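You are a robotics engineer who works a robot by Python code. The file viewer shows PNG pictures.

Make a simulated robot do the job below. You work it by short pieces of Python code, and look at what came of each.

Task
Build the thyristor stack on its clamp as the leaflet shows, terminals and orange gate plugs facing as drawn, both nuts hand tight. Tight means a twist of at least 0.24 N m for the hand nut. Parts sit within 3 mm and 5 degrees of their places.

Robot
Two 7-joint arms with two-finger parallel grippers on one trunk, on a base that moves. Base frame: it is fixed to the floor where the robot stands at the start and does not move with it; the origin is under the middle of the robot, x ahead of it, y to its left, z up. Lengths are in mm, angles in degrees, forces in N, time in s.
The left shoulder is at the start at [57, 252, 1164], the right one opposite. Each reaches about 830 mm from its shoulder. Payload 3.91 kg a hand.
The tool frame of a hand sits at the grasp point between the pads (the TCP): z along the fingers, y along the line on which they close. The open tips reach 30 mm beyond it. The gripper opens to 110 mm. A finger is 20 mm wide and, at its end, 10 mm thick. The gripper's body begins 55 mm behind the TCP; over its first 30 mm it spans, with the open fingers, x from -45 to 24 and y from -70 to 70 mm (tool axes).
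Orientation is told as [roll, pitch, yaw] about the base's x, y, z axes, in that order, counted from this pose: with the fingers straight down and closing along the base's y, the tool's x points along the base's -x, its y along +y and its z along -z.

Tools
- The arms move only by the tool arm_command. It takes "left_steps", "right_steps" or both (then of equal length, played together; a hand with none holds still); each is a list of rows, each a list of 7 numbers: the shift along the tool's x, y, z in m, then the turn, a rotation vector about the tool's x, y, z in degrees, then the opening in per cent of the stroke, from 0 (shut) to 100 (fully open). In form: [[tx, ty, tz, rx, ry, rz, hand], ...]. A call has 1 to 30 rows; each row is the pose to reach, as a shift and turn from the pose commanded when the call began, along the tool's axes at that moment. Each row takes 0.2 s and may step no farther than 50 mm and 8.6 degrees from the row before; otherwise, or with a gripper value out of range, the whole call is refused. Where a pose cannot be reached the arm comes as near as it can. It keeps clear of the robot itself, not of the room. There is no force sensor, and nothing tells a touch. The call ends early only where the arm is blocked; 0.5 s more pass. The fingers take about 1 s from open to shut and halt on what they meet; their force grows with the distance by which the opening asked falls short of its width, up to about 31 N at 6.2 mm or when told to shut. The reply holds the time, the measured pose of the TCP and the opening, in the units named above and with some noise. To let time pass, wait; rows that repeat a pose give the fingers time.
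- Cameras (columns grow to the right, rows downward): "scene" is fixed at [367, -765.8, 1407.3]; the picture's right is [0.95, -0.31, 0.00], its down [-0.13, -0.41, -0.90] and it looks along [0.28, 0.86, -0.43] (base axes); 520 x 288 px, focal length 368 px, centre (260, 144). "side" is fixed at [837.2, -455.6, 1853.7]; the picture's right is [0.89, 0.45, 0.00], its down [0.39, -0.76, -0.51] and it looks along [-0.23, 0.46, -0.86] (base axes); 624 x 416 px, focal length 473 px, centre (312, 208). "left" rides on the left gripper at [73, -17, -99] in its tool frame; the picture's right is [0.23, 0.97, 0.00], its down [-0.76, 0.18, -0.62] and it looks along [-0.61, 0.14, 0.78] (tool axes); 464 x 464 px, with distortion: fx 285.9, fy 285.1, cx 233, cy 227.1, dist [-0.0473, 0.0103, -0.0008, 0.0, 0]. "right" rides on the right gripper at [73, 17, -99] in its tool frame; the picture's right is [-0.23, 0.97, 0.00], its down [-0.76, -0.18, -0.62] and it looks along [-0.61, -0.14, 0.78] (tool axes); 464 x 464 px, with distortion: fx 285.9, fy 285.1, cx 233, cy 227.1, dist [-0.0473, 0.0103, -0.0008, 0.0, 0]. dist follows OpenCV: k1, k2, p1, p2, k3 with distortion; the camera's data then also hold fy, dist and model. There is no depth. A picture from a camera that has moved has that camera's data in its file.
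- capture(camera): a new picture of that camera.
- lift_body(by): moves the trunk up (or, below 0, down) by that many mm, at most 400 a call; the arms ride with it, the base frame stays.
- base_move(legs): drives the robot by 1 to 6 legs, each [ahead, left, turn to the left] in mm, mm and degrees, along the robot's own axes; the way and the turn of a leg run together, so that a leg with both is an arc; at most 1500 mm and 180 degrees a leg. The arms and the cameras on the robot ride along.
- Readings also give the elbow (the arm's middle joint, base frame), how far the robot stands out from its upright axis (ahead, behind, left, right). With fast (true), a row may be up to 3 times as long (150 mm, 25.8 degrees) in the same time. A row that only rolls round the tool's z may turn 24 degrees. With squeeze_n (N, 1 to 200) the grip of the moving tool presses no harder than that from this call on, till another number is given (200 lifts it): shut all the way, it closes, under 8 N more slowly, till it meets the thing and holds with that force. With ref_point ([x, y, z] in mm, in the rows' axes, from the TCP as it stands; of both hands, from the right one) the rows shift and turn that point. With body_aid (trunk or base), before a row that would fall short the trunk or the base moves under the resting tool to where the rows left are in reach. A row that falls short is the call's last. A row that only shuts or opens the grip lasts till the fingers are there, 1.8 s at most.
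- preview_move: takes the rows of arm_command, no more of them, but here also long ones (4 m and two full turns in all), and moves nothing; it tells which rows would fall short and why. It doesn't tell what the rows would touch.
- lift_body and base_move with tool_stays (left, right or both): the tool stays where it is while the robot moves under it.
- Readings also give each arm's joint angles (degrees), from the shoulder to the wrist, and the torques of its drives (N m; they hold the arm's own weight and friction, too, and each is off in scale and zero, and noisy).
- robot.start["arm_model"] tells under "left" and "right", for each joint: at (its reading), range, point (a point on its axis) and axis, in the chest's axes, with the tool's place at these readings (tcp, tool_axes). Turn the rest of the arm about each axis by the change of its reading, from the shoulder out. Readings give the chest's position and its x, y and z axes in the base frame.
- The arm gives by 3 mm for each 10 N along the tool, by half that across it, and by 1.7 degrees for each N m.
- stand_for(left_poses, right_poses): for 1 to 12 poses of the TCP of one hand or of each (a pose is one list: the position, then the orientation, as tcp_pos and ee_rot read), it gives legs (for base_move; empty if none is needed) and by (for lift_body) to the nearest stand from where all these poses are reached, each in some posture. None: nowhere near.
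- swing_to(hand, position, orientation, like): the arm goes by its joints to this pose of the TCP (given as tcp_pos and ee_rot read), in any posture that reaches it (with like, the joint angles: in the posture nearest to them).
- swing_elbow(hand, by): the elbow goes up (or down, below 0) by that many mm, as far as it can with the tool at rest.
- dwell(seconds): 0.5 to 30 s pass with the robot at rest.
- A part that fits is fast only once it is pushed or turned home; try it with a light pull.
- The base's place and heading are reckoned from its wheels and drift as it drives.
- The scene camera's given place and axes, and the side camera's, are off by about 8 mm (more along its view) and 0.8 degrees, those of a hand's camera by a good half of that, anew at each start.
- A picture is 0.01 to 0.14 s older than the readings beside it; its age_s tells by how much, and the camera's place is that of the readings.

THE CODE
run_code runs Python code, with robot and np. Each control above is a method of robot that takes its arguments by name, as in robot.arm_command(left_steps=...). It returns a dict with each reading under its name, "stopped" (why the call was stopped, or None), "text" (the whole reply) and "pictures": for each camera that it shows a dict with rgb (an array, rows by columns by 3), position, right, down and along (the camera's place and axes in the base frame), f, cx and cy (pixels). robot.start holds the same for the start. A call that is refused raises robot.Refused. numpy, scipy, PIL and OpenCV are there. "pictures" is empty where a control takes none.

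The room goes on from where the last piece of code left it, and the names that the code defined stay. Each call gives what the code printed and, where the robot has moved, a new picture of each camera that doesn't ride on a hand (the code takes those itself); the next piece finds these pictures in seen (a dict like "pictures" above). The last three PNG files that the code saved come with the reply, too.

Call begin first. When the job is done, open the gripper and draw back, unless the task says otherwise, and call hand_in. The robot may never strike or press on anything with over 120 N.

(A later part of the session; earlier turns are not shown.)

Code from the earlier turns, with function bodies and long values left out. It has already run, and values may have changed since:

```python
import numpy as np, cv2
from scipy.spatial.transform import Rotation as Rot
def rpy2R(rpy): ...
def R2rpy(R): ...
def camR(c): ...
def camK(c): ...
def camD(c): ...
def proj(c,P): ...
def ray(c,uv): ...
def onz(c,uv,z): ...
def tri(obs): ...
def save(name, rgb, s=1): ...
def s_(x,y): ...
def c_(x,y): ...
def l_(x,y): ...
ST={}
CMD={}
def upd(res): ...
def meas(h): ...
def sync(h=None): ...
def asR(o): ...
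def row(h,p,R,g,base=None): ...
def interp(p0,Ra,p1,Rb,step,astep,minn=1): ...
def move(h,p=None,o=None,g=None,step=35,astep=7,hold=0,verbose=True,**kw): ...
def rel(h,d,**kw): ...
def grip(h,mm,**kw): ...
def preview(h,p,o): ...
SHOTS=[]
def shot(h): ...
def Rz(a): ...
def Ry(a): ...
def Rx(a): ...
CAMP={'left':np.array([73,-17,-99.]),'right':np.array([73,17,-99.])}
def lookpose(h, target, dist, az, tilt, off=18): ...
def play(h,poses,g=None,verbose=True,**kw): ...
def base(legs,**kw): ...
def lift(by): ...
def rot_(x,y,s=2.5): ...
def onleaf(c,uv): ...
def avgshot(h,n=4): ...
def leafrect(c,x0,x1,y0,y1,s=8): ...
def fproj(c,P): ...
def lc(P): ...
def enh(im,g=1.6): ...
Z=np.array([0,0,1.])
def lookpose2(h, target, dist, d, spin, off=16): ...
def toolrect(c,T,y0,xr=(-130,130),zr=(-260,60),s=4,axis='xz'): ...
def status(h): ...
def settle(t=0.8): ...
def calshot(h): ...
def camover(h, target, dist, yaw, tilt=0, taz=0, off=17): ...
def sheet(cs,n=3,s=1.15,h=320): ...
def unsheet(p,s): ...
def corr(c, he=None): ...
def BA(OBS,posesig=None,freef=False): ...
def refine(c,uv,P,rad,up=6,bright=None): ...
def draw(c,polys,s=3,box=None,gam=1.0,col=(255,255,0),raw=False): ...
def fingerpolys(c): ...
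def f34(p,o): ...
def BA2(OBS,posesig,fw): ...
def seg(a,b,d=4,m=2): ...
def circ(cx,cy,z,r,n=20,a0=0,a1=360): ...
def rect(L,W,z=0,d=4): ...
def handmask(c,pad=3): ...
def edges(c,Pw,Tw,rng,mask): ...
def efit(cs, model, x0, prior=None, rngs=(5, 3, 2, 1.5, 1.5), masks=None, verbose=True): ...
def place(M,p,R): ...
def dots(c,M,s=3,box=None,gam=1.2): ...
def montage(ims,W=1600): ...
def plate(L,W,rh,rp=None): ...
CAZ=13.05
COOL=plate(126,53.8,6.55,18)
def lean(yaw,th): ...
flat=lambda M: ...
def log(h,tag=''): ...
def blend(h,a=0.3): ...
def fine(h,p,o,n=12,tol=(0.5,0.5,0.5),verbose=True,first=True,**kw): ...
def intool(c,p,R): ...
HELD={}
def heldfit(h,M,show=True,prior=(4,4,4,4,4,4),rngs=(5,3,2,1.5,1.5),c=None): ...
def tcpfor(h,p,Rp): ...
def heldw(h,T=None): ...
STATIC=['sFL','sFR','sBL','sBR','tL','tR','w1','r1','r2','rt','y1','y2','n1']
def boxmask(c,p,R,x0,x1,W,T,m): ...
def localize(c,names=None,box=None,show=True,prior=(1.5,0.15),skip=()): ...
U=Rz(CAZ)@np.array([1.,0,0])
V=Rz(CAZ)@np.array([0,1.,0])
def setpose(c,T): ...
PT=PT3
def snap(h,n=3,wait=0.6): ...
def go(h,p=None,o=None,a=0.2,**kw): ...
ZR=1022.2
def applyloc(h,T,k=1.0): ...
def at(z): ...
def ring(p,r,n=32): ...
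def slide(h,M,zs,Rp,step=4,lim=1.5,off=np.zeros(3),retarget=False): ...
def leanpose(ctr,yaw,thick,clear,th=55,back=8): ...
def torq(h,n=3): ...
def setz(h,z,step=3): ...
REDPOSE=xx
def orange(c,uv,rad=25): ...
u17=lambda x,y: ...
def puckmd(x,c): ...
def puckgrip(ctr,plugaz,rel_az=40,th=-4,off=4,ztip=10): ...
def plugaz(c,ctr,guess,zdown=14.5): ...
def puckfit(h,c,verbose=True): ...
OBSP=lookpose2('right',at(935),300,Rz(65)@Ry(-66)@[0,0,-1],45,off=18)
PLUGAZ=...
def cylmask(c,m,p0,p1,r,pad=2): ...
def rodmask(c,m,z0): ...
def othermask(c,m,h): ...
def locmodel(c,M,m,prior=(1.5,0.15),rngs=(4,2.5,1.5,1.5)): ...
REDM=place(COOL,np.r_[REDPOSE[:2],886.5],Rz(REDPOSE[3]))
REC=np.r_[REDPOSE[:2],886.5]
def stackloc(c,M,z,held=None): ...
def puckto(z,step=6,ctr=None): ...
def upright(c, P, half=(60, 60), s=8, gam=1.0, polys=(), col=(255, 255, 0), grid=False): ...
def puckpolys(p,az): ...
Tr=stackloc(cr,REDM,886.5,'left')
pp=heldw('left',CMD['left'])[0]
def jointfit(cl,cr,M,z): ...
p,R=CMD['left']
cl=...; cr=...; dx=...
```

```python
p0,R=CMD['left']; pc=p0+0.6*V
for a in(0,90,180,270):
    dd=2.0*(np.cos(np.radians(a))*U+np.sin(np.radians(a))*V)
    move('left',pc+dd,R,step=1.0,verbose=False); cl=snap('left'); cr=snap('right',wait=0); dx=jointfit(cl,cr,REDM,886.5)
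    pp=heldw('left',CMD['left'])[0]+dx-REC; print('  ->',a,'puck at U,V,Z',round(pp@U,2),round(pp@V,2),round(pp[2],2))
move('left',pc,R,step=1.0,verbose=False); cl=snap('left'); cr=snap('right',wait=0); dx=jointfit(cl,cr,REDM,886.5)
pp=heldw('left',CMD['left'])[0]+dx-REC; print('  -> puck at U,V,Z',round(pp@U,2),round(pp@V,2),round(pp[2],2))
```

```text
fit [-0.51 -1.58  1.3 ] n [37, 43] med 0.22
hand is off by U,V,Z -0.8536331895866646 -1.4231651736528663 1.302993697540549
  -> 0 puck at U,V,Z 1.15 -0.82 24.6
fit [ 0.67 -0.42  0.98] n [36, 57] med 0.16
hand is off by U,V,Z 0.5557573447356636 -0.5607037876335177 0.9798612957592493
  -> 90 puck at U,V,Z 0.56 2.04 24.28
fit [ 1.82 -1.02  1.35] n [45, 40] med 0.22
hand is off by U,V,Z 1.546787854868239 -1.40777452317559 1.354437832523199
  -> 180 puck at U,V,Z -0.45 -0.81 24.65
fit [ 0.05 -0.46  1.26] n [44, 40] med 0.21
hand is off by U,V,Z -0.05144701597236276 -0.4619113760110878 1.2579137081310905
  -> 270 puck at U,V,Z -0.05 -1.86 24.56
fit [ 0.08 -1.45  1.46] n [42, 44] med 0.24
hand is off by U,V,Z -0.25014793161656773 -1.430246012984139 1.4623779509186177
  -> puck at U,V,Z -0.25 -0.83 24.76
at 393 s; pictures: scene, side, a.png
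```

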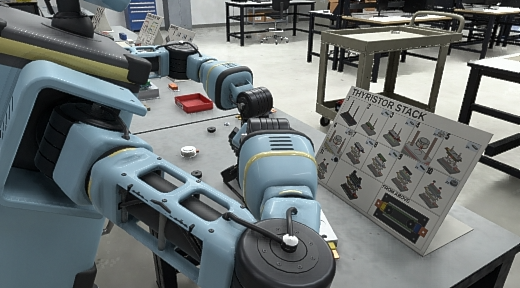

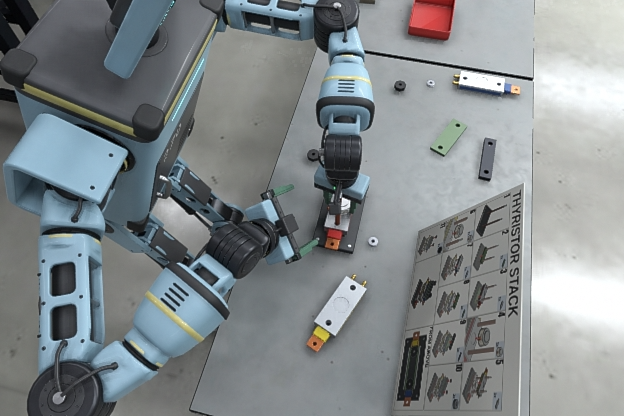

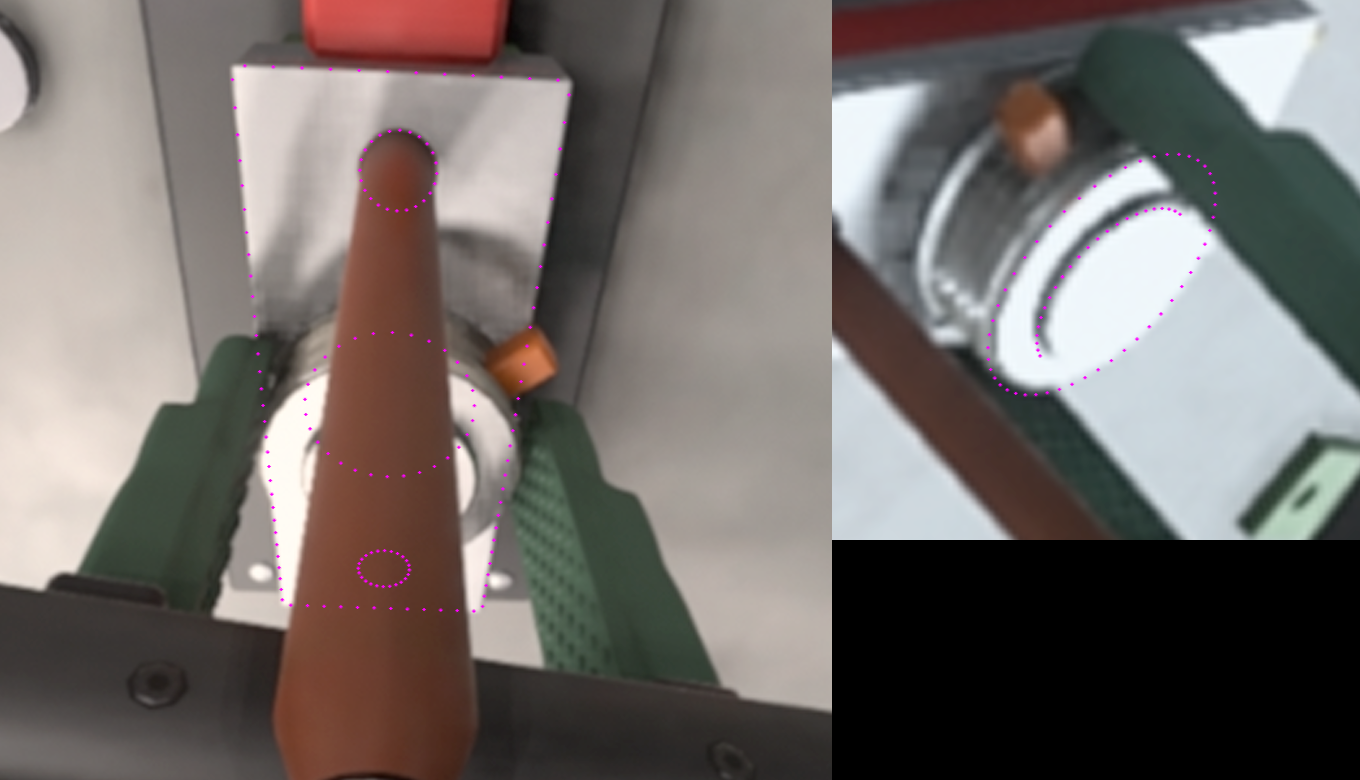

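```python
move('left',pc+0.6*U+1.0*V+[0,0,0.7],R,step=1.0,verbose=False); cl=snap('left'); cr=snap('right',wait=0); dx=jointfit(cl,cr,REDM,886.5)
pp=heldw('left',CMD['left'])[0]+dx-REC; print('  -> puck at U,V,Z',round(pp@U,2),round(pp@V,2),round(pp[2],2))
grip('left',66)
rel('left',[0,0,45],step=5); rel('left',[0,0,120],step=15)
cl=snap('left'); cr=snap('right',wait=0)
P1=np.r_[REC[:2],911]
save('a.png',np.hstack([upright(cr,P1-[0,0,15],(40,35),10),upright(cr,P1-[0,0,15],(40,35),10,polys=puckpolys(P1,PLUGAZ))]))
save('b.png',draw(cl,puckpolys(P1,PLUGAZ),5,(140,0,340,200)))
```

```text
fit [-0.78  0.23  0.37] n [36, 54] med 0.19
hand is off by U,V,Z -0.7063825896903679 0.3968747484654381 0.3706643615598057
  -> puck at U,V,Z -0.11 2.0 24.37
left t=395.2 pos [630.2  92.5 926. ] rot [-0.3, -4.0, 92.5] w=66.7 err [-0.6 -0.4  2.6] [ 0.  -0.3 -0.1] q=[110, 8, -101, 88, -92, 83, -20] elb=[487, 344, 1175]
left t=397.5 pos [630.7  91.8 970.2] rot [-0.3, -4.0, 92.5] w=66.7 err [-0.1 -1.1  1.8] [ 0.  -0.3 -0.1] q=[114, 8, -98, 90, -89, 86, -20] elb=[484, 350, 1197]
left t=399.4 pos [ 629.3   92.7 1090.1] rot [-0.2, -4.0, 92.3] w=66.7 err [-1.5 -0.2  1.7] [ 0.  -0.2 -0.3] q=[124, 8, -89, 88, -80, 97, -22] elb=[479, 347, 1256]
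at 400 s; pictures: scene, side, a.png, b.png
```

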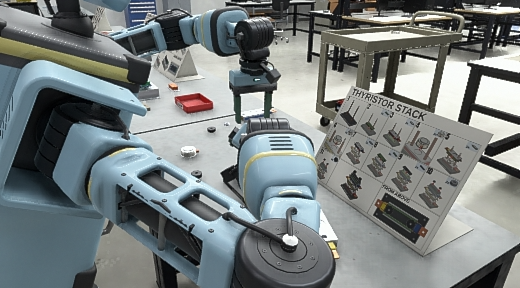

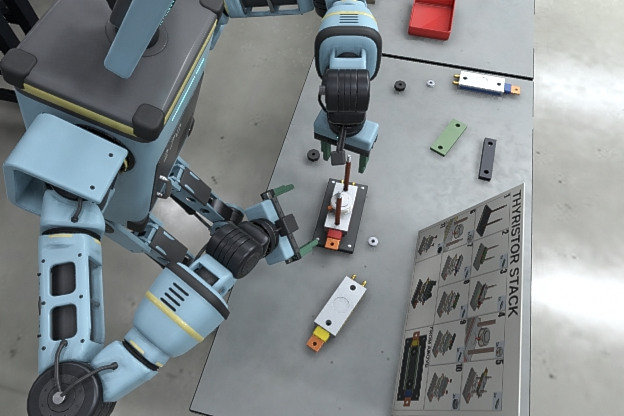

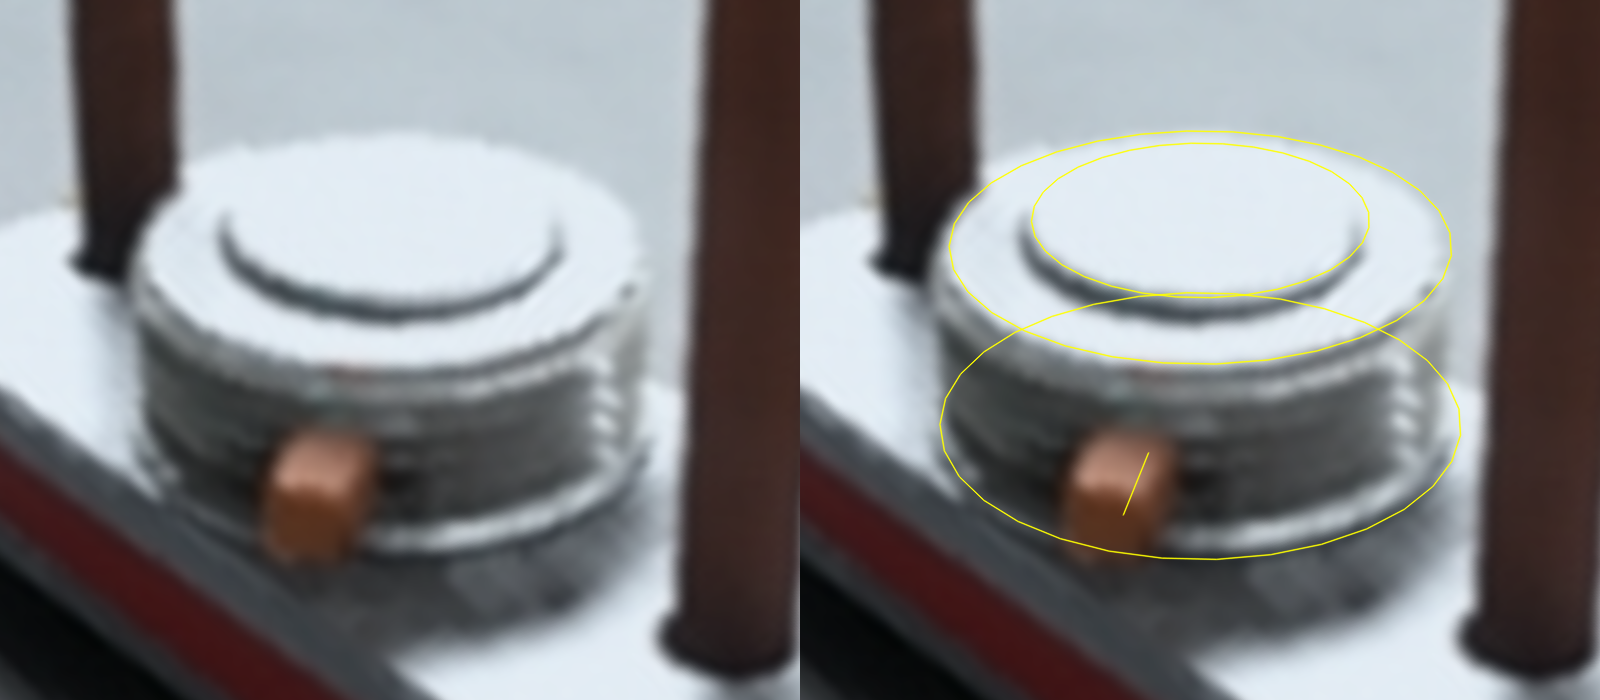

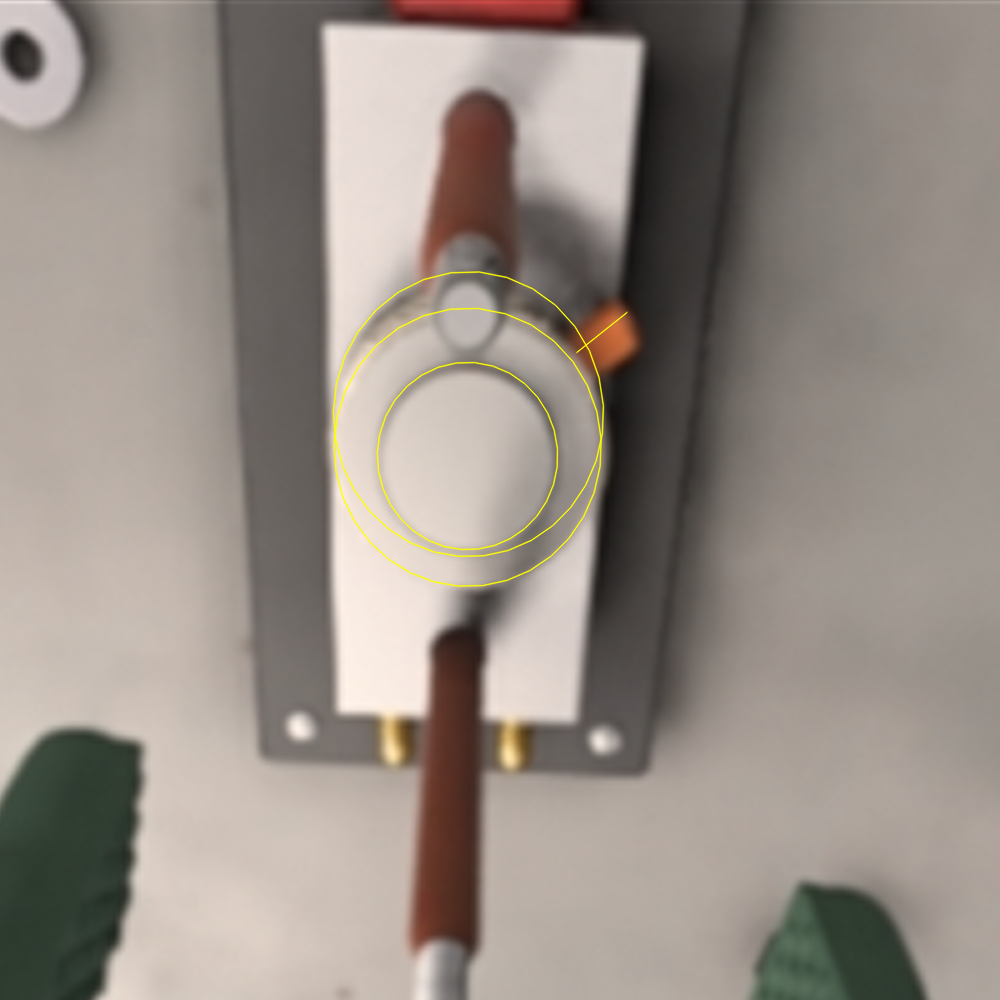

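```python
def ortho(c,ctr,half=(80,50),s=9,polys=(),gam=1.0):
    X,Y=np.meshgrid(np.arange(-half[0],half[0],1/s),np.arange(half[1],-half[1],-1/s))
    uv=fproj(corr(c),ctr-X.reshape(-1,1)*V+Y.reshape(-1,1)*U).astype(np.float32).reshape(X.shape+(2,))
    im=cv2.remap(c['rgb'],uv[...,0],uv[...,1],cv2.INTER_LANCZOS4); im=(255*(im/255.)**(1/gam)).astype(np.uint8); o=corr(c)['position']
    for Q in polys:
        Q=np.atleast_2d(Q); Q=o+(Q-o)*((ctr[2]-o[2])/(Q[:,2]-o[2]))[:,None]-ctr; q=np.c_[(-Q@V+half[0])*s,(half[1]-Q@U)*s]
        cv2.polylines(im,[np.round(q*16).astype(np.int32)],False,(0,255,255),1,cv2.LINE_AA,4)
    return im
def topview(h,target,dist,yaw,off=22):
    R=rpy2R([0,0,yaw]); a=np.radians(13.2)*(1 if h=='right' else -1); axis=R@np.array([np.sin(a),-np.cos(a),0])
    d0=R@np.array([-np.sin(np.radians(off))*np.cos(a),-np.sin(np.radians(off))*np.sin(a),np.cos(np.radians(off))])
    rv=np.cross(d0,-Z); R=Rot.from_rotvec(rv/np.linalg.norm(rv)*np.radians(off)).as_matrix()@R
    return np.array(target,float)+dist*Z-R@CAMP[h],R
p,R=topview('left',P1,265,105); print(p,R2rpy(R)); go('left',p,R,g=100,a=0.4); cl=snap('left')
m=cylmask(cl,rodmask(cl,handmask(cl),886.5),P1,P1-[0,0,25],28,2); Tl=locmodel(cl,REDM,m,prior=(1.5,0.1))
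x_=efit([cl],lambda x,c:np.vstack([circ(x[0],x[1],x[2],16.8,36),circ(x[0],x[1],x[2]-2.7,x[3],36)]),np.r_[Tl(P1)[0],25.3],[3,3,0.3,1],rngs=(3,2,1.5))
off=x_[:3]-Tl(P1)[0]; print('puck off recess U,V',off@U,off@V)
o=orange(cl,fproj(corr(cl),x_[:3]+Rz(PLUGAZ)@[31,0,-12])[0]); g=onz(corr(cl),o[0],x_[2]-12)[0]-x_[:3]; print('plug az',np.degrees(np.arctan2(g[1],g[0]))%360,'want',PLUGAZ,np.linalg.norm(g[:2]))
save('a.png',ortho(cl,x_[:3]-[0,0,12],polys=puckpolys(x_[:3],PLUGAZ)+[Tl(place(rect(126,54),REC,Rz(REDPOSE[3]))[:,:3])]))
```

```text
[ 615.71  125.36 1056.13] [ -5.27  21.39 104.  ]
left t=401.5 pos [ 614.3  125.8 1057.2] rot [-5.4, 21.7, 103.6] w=109.7 err [-1.4  0.4  1.1] [-0.3 -0.2 -0.4] q=[114, 29, -85, 108, -87, 73, -9] elb=[428, 456, 1202]
fit [ 1.16 -0.48  0.69 -0.01 -0.01 -0.2 ] n [56] med 0.14
 centre seen shifted by [ 1.2  -0.53  0.7 ]
fit [632.11  96.69 911.69  25.58] n [50] med 0.15
puck off recess U,V 0.09664435230493722 0.4616413700172406
plug az 229.88517221519476 want 233.05 31.928675665792102
at 402 s; pictures: scene, side, a.png
```

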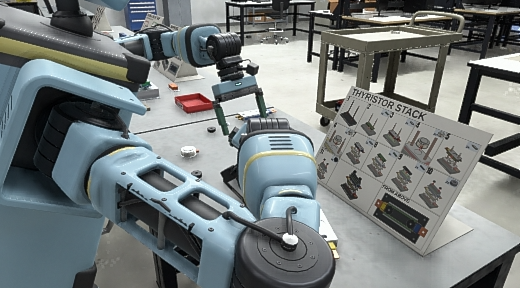

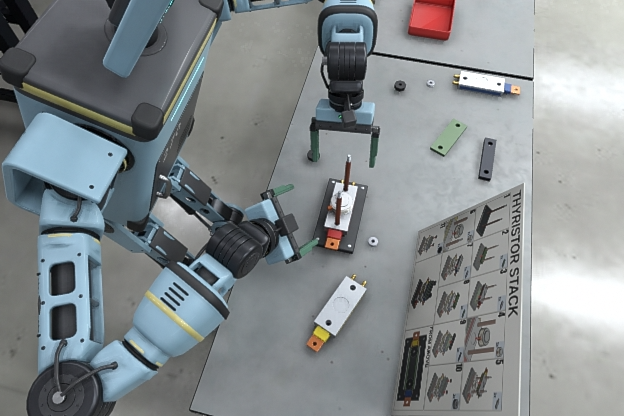

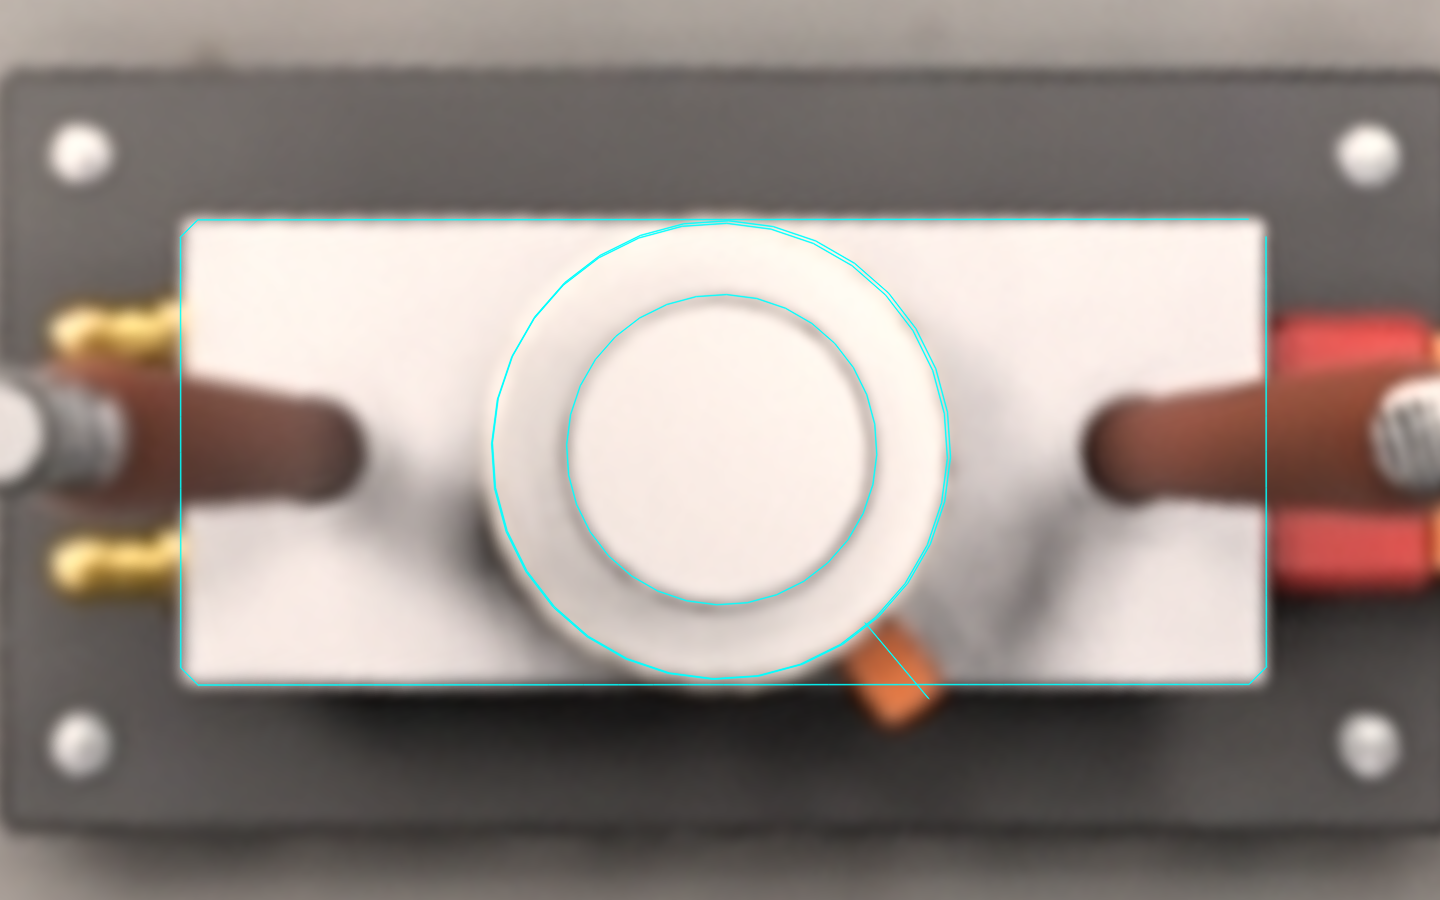

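```python
go('left',[560,380,1090],[0,0,150],a=0.4)
go('right',OBSP[0]+[20,-60,70],[0,0,-20],a=0.4,step=20)
def plugcheck(h,Ptop,M,zc,yaw,dist=262):
    p,R=topview(h,Ptop+10*(Rz(PLUGAZ)@[1,0,0]),max(dist,1175-Ptop[2]),yaw); go(h,p,R,a=0.4); c=snap(h,4)
    m=cylmask(c,rodmask(c,handmask(c),zc),Ptop,Ptop-[0,0,25],28,2); T=locmodel(c,M,m,prior=(1.5,0.1)); applyloc(h,T); setpose(c,CMD[h])
    x=efit([c],lambda x,c:np.vstack([circ(x[0],x[1],x[2],x[4],36),circ(x[0],x[1],x[2]-3,x[3],36)]),np.r_[Ptop,25.5,16.8],[3,3,0.3,1,0.5],rngs=(3,2,1.5))
    off=x[:3]-Ptop; print('puck off recess U,V',off@U,off@V)
    o=orange(c,fproj(corr(c),x[:3]+Rz(PLUGAZ)@[31,0,-12])[0]); g=onz(corr(c),o[0],x[2]-12)[0]-x[:3]; print('plug az',np.degrees(np.arctan2(g[1],g[0]))%360,'want',PLUGAZ,np.linalg.norm(g[:2]))
    box=np.array([[25,-3.6,-9],[36,-3.6,-9],[36,3.6,-9],[25,3.6,-9]])@Rz(PLUGAZ).T+x[:3]
    return c,x,ortho(c,x[:3]-[0,0,9],(40,40),10,polys=[ring(x[:3],x[4]),ring(x[:3]-[0,0,3],x[3]),box])
r1=plugcheck('right',P1,REDM,886.5,-60); r2=plugcheck('right',P1,REDM,886.5,-110)
save('a.png',np.hstack([r1[2],r2[2]]))
```

```text
left t=404.1 pos [ 558.2  380.1 1088.6] rot [-0.2, 0.1, 150.0] w=109.7 err [-1.8  0.1 -1.4] [ 0.1 -0.2  0. ] q=[122, 56, -89, 108, -81, 98, 10] elb=[306, 550, 1233]
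right t=407.0 pos [ 613.7 -115.7 1106. ] rot [0.1, 0.4, -19.8] w=110.0 err [1.8 0.1 0.3] [0.2 0.3 0.2] q=[114, 49, -73, 120, -78, 105, -73] elb=[568, -410, 1208]
right t=408.8 pos [ 632.7   59.4 1055.9] rot [5.2, 21.6, -59.1] w=110.0 err [-1.7  1.6  0.8] [ 0.1  0.2 -0.1] q=[107, 31, -76, 105, -83, 81, -33] elb=[609, -307, 1169]
fit [ 0.25  0.12  1.04  0.   -0.01 -0.27] n [56] med 0.1
 centre seen shifted by [0.3  0.11 1.04]
fit [630.46  97.57 911.    25.34  15.75] n [62] med 0.09
puck off recess U,V -0.2593137042894534 0.9079913758150802
plug az 231.10373857659812 want 233.05 31.731443306132874
right t=411.4 pos [ 606.9   62.  1056.9] rot [5.2, 21.3, -109.3] w=110.0 err [-0.4  0.4  1.8] [-0.1  0.1 -0.3] q=[111, 29, -80, 119, -102, 84, 34] elb=[608, -300, 1184]
fit [-0.39  0.26  0.84  0.    0.01 -0.12] n [57] med 0.13
 centre seen shifted by [-0.42  0.29  0.84]
fit [630.48  97.49 911.    25.23  15.67] n [67] med 0.08
puck off recess U,V -0.26574050594266063 0.8256216403739924
plug az 230.63414006646272 want 233.05 31.52457003488617
at 412 s; pictures: scene, side, a.png
```

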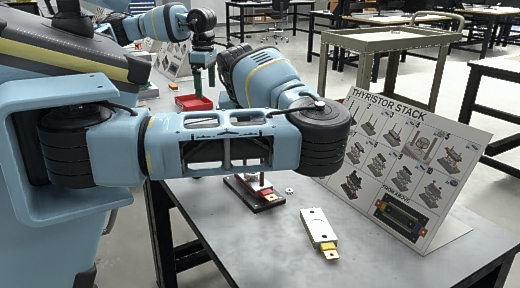

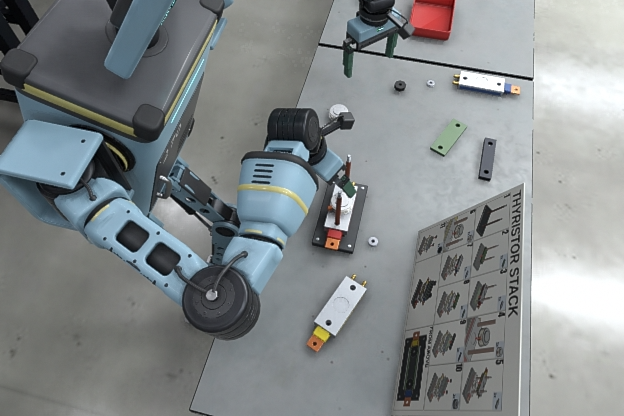

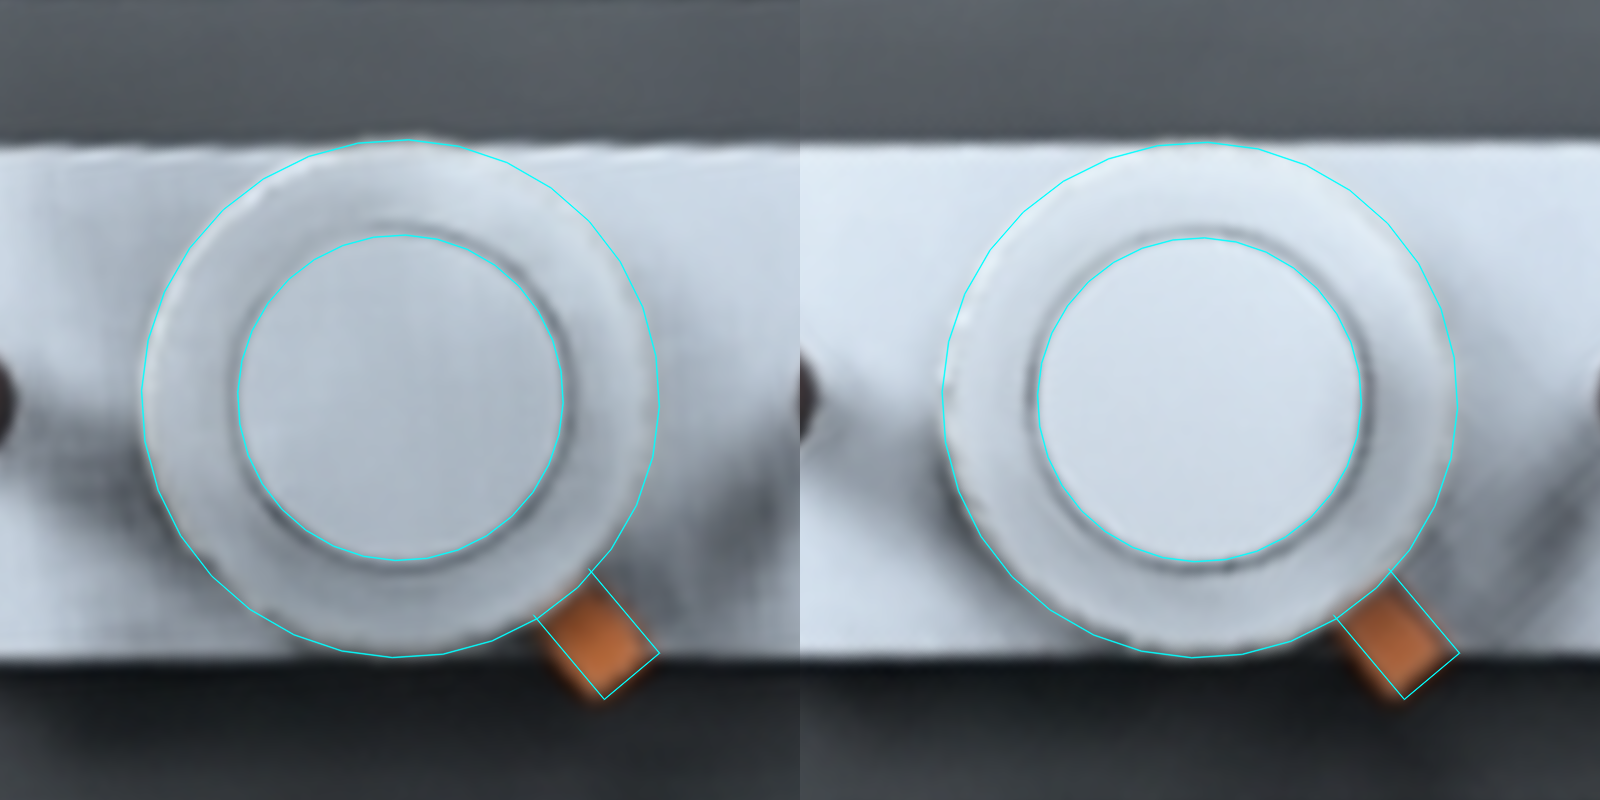

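```python
YC=(PT['y1']+PT['y2'])/2; d=PT['y2']-PT['y1']; Yyaw=np.degrees(np.arctan2(d[1],d[0])); print(YC,Yyaw)
def vertpose(ctr,xaz,thick,clear,off=0):
    Rg=rpy2R([0,0,xaz+180]); tip=np.array(ctr,float)+off*(Rz(xaz)@[1,0,0]); tip[2]=ctr[2]-thick+clear
    return tip+[0,0,30],Rg
go('right',[700,-110,1070],[0,0,-150],a=0.4)
go('right',[720,-120,1040],[0,0,-230],a=0.4,astep=8)
Pg,Rg=vertpose(YC,Yyaw,22,3,10); preview('right',Pg+[0,0,100],Rg); preview('right',Pg,Rg)
```

```text
[ 730.54 -114.66  860.51] -98.00169019055947
right t=413.8 pos [ 699.7 -108.7 1071. ] rot [-0.2, 0.3, -150.4] w=110.0 err [-0.3  1.3  1. ] [ 0.3 -0.2 -0.4] q=[113, 45, -79, 104, -86, 101, 43] elb=[582, -387, 1200]
right t=416.2 pos [ 718.5 -119.9 1040.7] rot [-0.2, -0.1, 129.9] w=110.0 err [-1.5  0.1  0.7] [ 0.2 -0.1 -0.1] q=[113, 46, -84, 101, -88, 97, 118] elb=[579, -391, 1192]
every row is in reach
every row is in reach
at 416 s; pictures: scene, side
```

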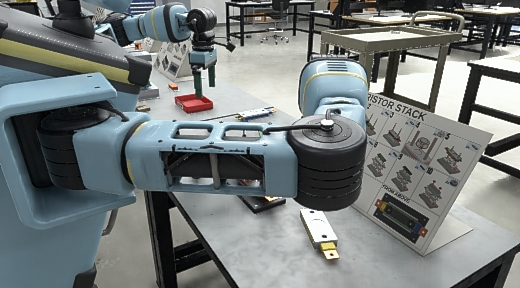

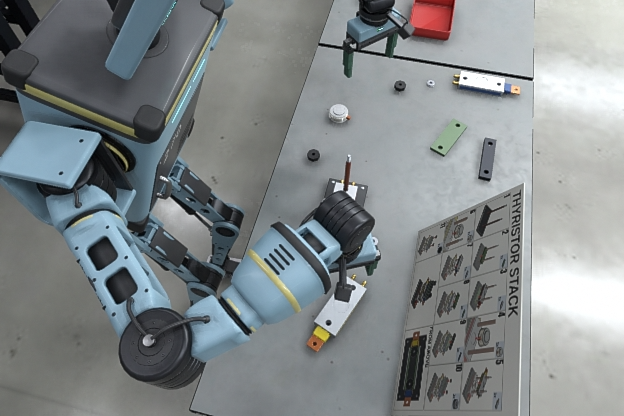

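```python
go('right',Pg+[0,0,100],Rg,g=76/1.1,a=0.3); go('right',Pg+[0,0,35],Rg,step=15,a=0.3)
c=snap('right'); xx=efit([c],flat(COOL),np.r_[YC,Yyaw],[5,5,2,5]); im0=dots(c,flat(COOL)(xx,c),1.7,(0,0,464,330))
Pg,Rg=vertpose(xx[:3],xx[3],22,3,10); move('right',Pg+[0,0,8],Rg,step=8); move('right',Pg,Rg,step=3)
c=snap('right'); xx=efit([c],flat(COOL),xx,[5,5,2,5]); HELD['right']=intool(c,xx[:3],Rz(xx[3])); print(HELD['right'][0])
assert abs(HELD['right'][0][1])<2.5
grip('right',57); grip('right',0)
rel('right',[0,0,15],step=3)
c,im=heldfit('right',COOL,c=snap('right'),show=False); save('a.png',montage([im0,cv2.resize(im,None,fx=.654,fy=.654,interpolation=cv2.INTER_AREA)]))
```

```text
right t=418.1 pos [ 731.2 -125.9  970.1] rot [0.1, 0.1, 82.0] w=76.1 err [ 2.1 -1.3 -1.4] [-0.1  0.1  0. ] q=[106, 46, -86, 99, -94, 90, 164] elb=[578, -393, 1160]
right t=419.5 pos [ 727.6 -124.7  907.8] rot [0.0, 0.0, 82.1] w=76.1 err [-1.5 -0.1  1.3] [-0.   0.   0.1] q=[99, 46, -88, 97, -99, 84, 164] elb=[574, -390, 1135]
fit [ 731.84 -114.56  860.62  -98.22] n [161] med 0.18
right t=421.2 pos [ 729.5 -124.8  879.3] rot [0.1, 0.0, 81.5] w=76.1 err [-0.9 -0.3 -0.3] [ 0.   0.1 -0.3] q=[97, 44, -89, 95, -101, 82, 163] elb=[574, -383, 1121]
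right t=422.0 pos [ 730.2 -124.8  871.3] rot [-0.1, 0.1, 81.5] w=76.1 err [-0.2 -0.3 -0.3] [-0.1 -0.1 -0.3] q=[96, 44, -90, 94, -102, 81, 163] elb=[574, -387, 1114]
fit [ 731.21 -114.97  860.56  -97.95] n [117] med 0.16
[-9.5   0.57 11.06]
right t=423.4 pos [ 730.  -124.8  871.5] rot [-0.1, 0.1, 81.5] w=57.1 err [-0.4 -0.3 -0.1] [-0.1 -0.1 -0.3] q=[96, 44, -90, 94, -102, 81, 163] elb=[574, -387, 1114]
right t=424.2 pos [ 729.8 -124.7  871.4] rot [0.2, 0.1, 81.7] w=54.2 err [-0.6 -0.2 -0.2] [-0.1  0.2 -0.1] q=[97, 44, -91, 94, -101, 80, 163] elb=[579, -384, 1121]
right t=425.5 pos [ 728.4 -125.7  886.1] rot [0.1, 0.1, 81.6] w=54.2 err [-2.  -1.2 -0.5] [-0.1  0.1 -0.2] q=[98, 45, -90, 96, -100, 82, 164] elb=[574, -386, 1123]
fit [-0.05 -0.7   0.01  0.49  0.3  -0.14] n [95] med 0.13
held: in tool [-9.55 -0.13 11.07] world [ 731.91 -115.02  875.55] rpy [  0.49   0.3  -98.08] w 54.2
at 426 s; pictures: scene, side, a.png
```

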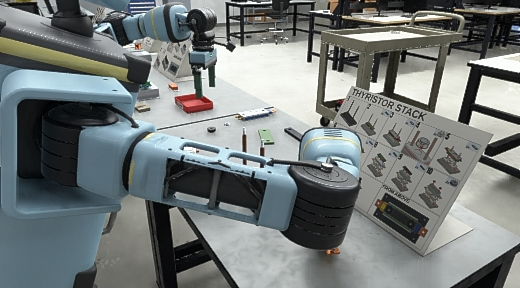

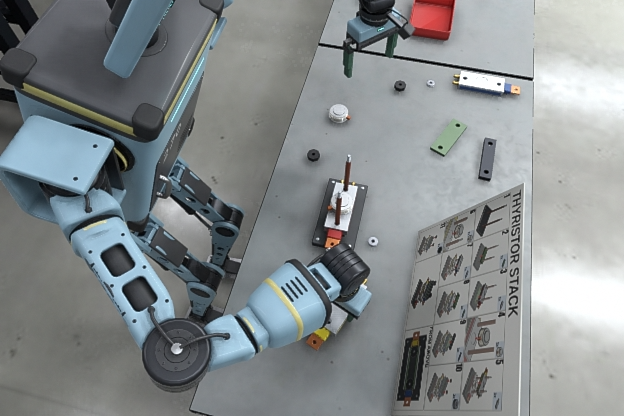

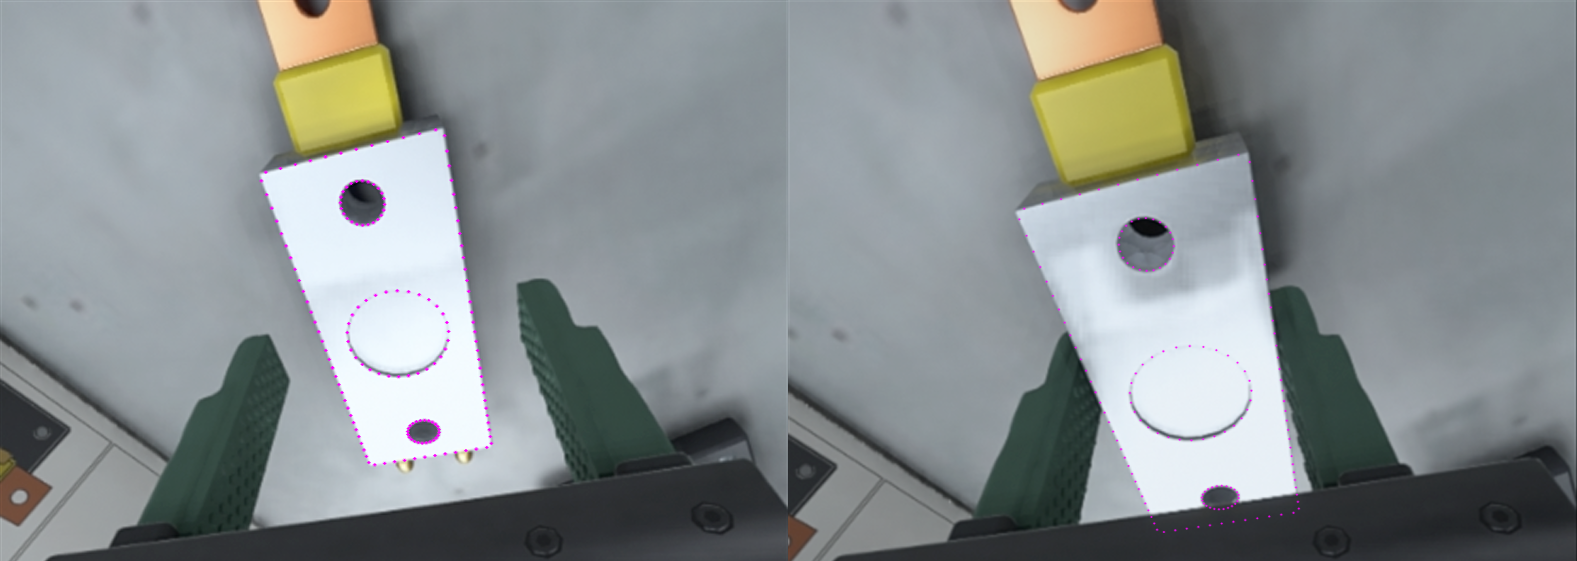

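```python
for k in('y1','y2'): STATIC.remove(k)
LEFT=Rz(CAZ+90)
rel('right',[0,0,60],step=15); go('right',[690,-110,1072],step=20)
go('right',[660,-100,1072],[0,0,-210],a=0.3,astep=7); go('right',[620,-80,1072],[0,0,-140],a=0.3,astep=7)
p,R=tcpfor('right',at(1058)-75*U,LEFT); go('right',p,R,step=20,a=0.3)
c=snap('right'); c,im=heldfit('right',COOL,c=c,show=False)
T=localize(c,box=(-85,112,54,22),prior=(1.5,0.25))
```

```text
right t=427.4 pos [ 730.  -124.2  947.3] rot [0.1, 0.1, 81.6] w=54.2 err [-0.4  0.3  0.7] [-0.1  0.1 -0.2] q=[103, 46, -87, 98, -96, 88, 164] elb=[574, -392, 1152]
right t=429.2 pos [ 691.2 -108.9 1071.6] rot [0.2, 0.2, 81.7] w=54.2 err [ 1.2  1.1 -0.4] [-0.2  0.2 -0.1] q=[114, 46, -81, 106, -85, 100, 172] elb=[578, -389, 1204]
right t=431.8 pos [ 658.9 -100.5 1071.5] rot [0.1, 0.0, 150.1] w=54.2 err [-1.1 -0.5 -0.5] [-0.1  0.   0.1] q=[113, 46, -78, 112, -84, 102, 110] elb=[578, -390, 1199]
right t=434.2 pos [ 619.9  -80.7 1072.6] rot [0.1, 0.0, -140.0] w=54.2 err [-0.1 -0.7  0.6] [-0.1 -0.1 -0. ] q=[111, 44, -76, 118, -83, 102, 49] elb=[586, -379, 1195]
right t=436.8 pos [ 555.9   89.7 1069.5] rot [0.3, 0.2, -77.2] w=54.2 err [-0.4  0.4  0.4] [-0.1  0.2 -0.1] q=[114, 14, -81, 106, -84, 98, 4] elb=[613, -209, 1211]
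fit [ 1.55  0.46 -2.43  7.55 -0.94 -0.01] n [80] med 0.22
held: in tool [-8.    0.33  8.65] world [ 558.32   81.75 1060.55] rpy [  7.61  -0.91 102.94] w 54.2
loc [-0.17 -0.96 -0.28 -0.    0.03  0.15] {'sBR': 0.2, 'tL': 0.0, 'tR': 0.0, 'w1': 0.2}
 rod tips seen shifted by [-0.18 -0.81 -0.31] [ 0.06 -0.75 -0.32]
at 437 s; pictures: scene, side, b.png
```

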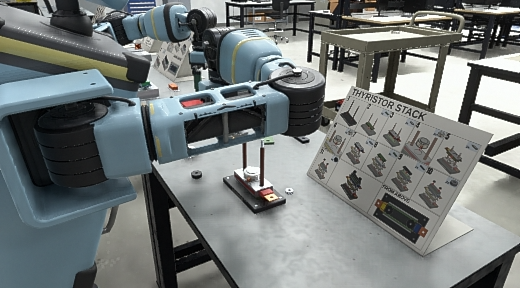

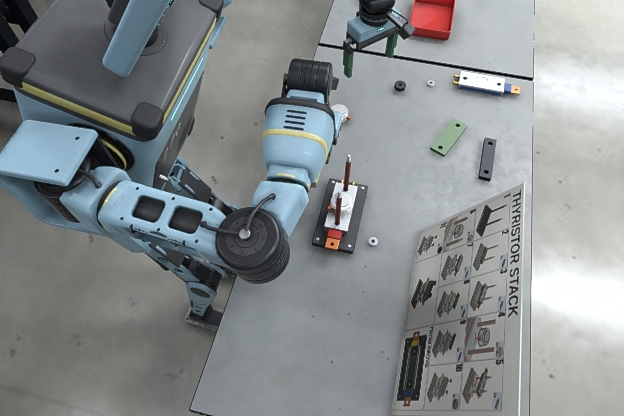

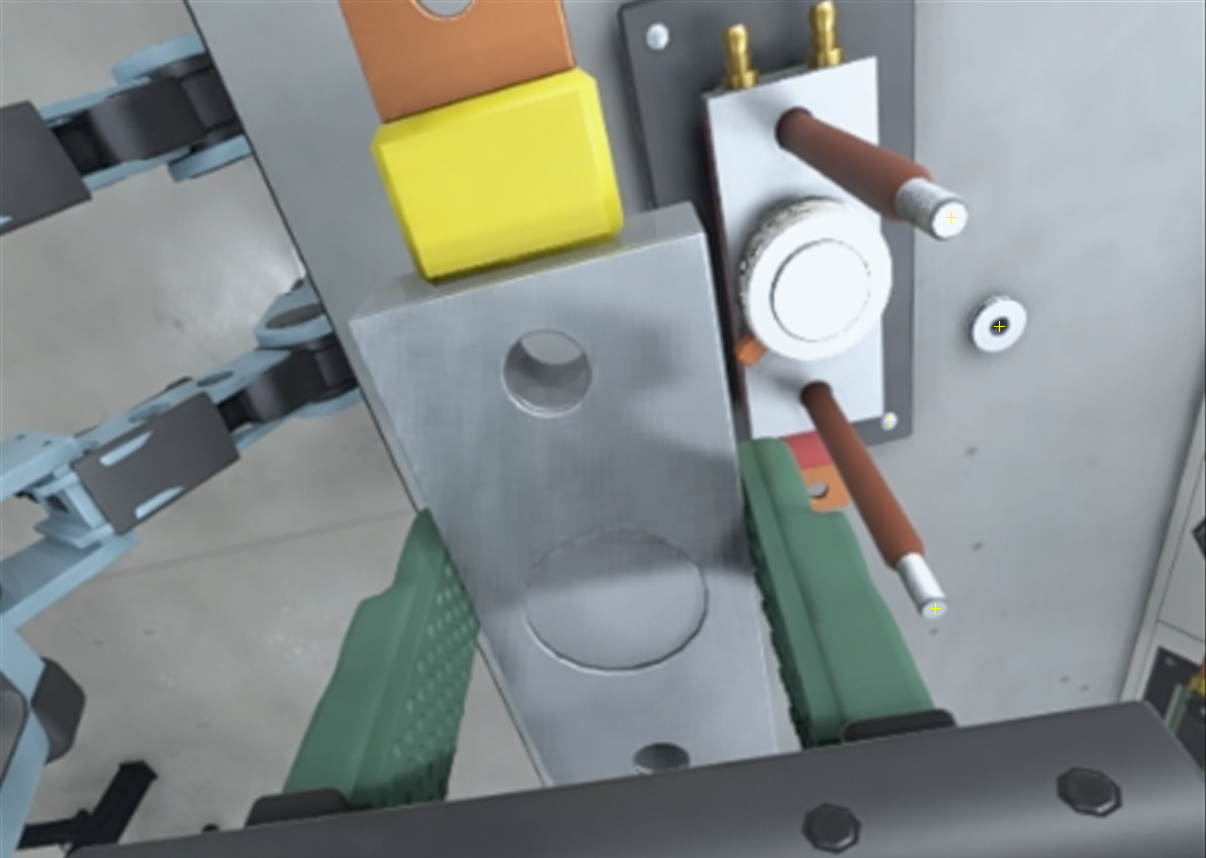

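```python
HELD['right']=(np.array([-9.55,-0.13,11.07]),rpy2R([0,0,Yyaw+180]).T@Rz(Yyaw))
c,im=heldfit('right',COOL,c=c,prior=(1,0.3,1,0.3,2,0.3),rngs=(2,1.5,1.2))
```

```text
fit [ 0.23  0.1  -0.26  0.07  0.16  0.06] n [83] med 0.2
held: in tool [-9.32 -0.03 10.81] world [ 558.27   80.4  1058.38] rpy [ -0.36  -0.11 102.94] w 54.2
at 437 s; pictures: a.png
```

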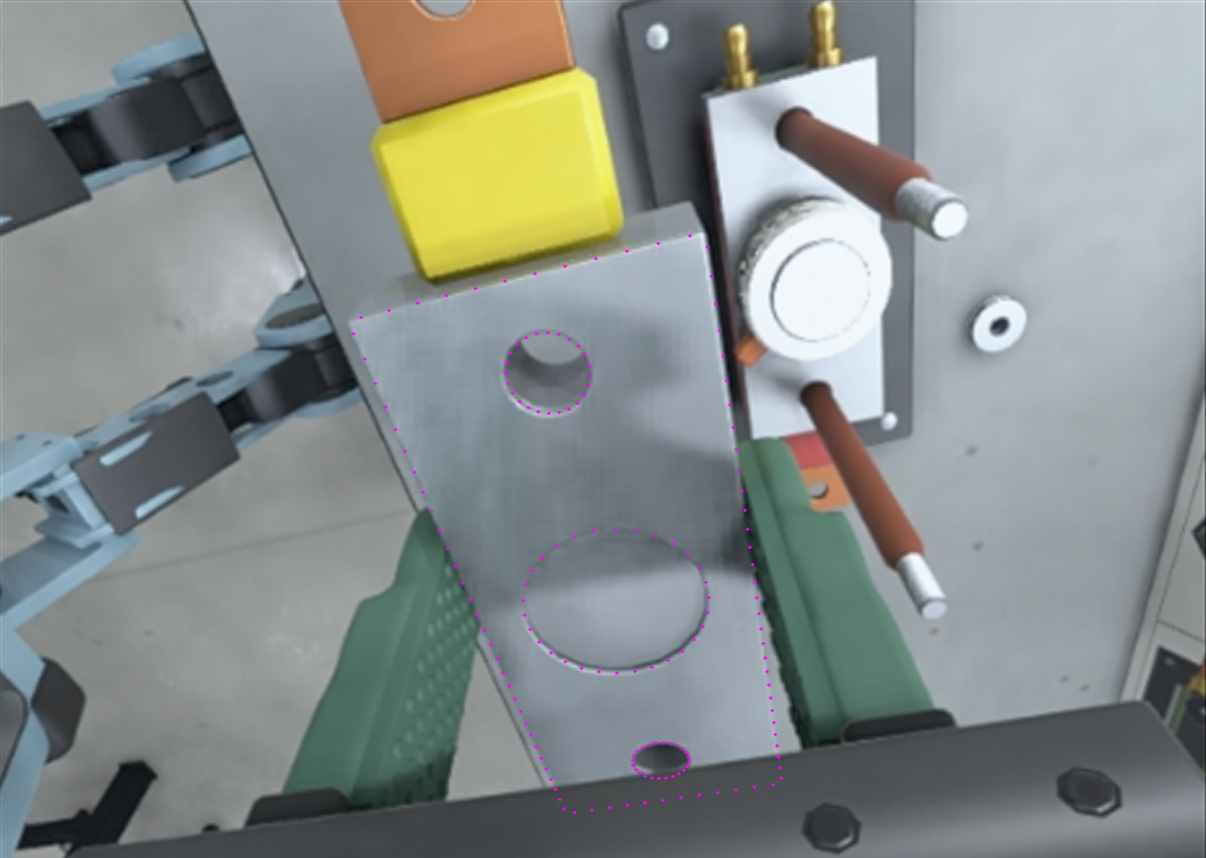

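```python
def slide(h,M,zs,step=4,lim=1.8):
    p_ref=HELD[h][0].copy(); R_ref=HELD[h][1].copy(); ims=[]
    for z in zs:
        p,R=CMD[h]; p=p.copy(); p[2]+=z-(p+R@p_ref)[2]
        move(h,p,R,step=step)
        c=snap(h,wait=0.5); c,im=heldfit(h,M,c=c,show=False,prior=(1.5,0.3,1.5,0.3,2,0.3),rngs=(2.5,1.5,1.2)); ims.append(cv2.resize(im,None,fx=.65,fy=.65,interpolation=cv2.INTER_AREA))
        d=np.linalg.norm(HELD[h][0]-p_ref); a=np.degrees(Rot.from_matrix(HELD[h][1]@R_ref.T).magnitude()); lag=meas(h)[0][2]-CMD[h][0][2]
        print('  slip',round(d,2),round(a,2),'lag',round(lag,1),ST[h+'_joint torques'])
        if d>lim or a>2.5 or lag>3.8: print('HALT'); save('a.png',montage(ims)); return False
    save('a.png',montage(ims)); return True
applyloc('right',T)
p,R=tcpfor('right',at(1057),LEFT); move('right',p,R,step=15)
p,R=tcpfor('right',at(ZR+4+22),LEFT); move('right',p,R,step=4)
slide('right',COOL,[1038,1022],step=3)
c=SHOTS[-1]
save('b.png',draw(c,[ring(PT['tL'],3.6),ring(PT['tR'],3.6)],4.5,(130,60,370,320),1.0))
```

```text
right t=438.9 pos [ 627.8  106.1 1067.6] rot [0.2, 0.2, -76.8] w=54.2 err [-1.6  0.1 -0.2] [ 0.1 -0.1  0.2] q=[114, 12, -82, 91, -87, 99, -10] elb=[613, -200, 1209]
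right t=439.8 pos [ 628.8  106.9 1059.4] rot [0.2, 0.2, -76.8] w=54.2 err [-0.6  0.9  0.4] [ 0.1 -0.1  0.2] q=[114, 12, -82, 91, -88, 98, -10] elb=[611, -198, 1204]
right t=441.0 pos [ 629.5  105.4 1049.4] rot [0.2, 0.2, -76.8] w=54.2 err [ 0.1 -0.6  0.6] [ 0.1 -0.1  0.2] q=[113, 12, -83, 92, -89, 97, -10] elb=[615, -201, 1197]
fit [ 0.03 -0.07 -0.06  0.04  0.05  0.01] n [89] med 0.14
held: in tool [-9.29 -0.1  10.75] world [ 631.35   97.   1038.06] rpy [  0.04   0.05 103.06] w 54.2
  slip 0.1 0.06 lag 0.7 [20.92, -0.69, 9.45, -0.21, -0.32, -0.04, 0.07]
right t=443.0 pos [ 630.   105.1 1033.4] rot [0.2, 0.2, -76.8] w=54.2 err [ 0.6 -0.9  0.6] [ 0.1 -0.1  0.2] q=[111, 12, -84, 92, -90, 96, -10] elb=[612, -204, 1190]
fit [-0.02  0.01 -0.01  0.1  -0.03 -0.  ] n [85] med 0.15
held: in tool [-9.31 -0.09 10.75] world [ 631.36   96.98 1022.06] rpy [  0.14   0.02 103.05] w 54.2
  slip 0.09 0.14 lag 0.9 [21.26, -0.26, 9.55, -0.25, -0.31, -0.04, 0.09]
at 444 s; pictures: scene, side, a.png, b.png
```

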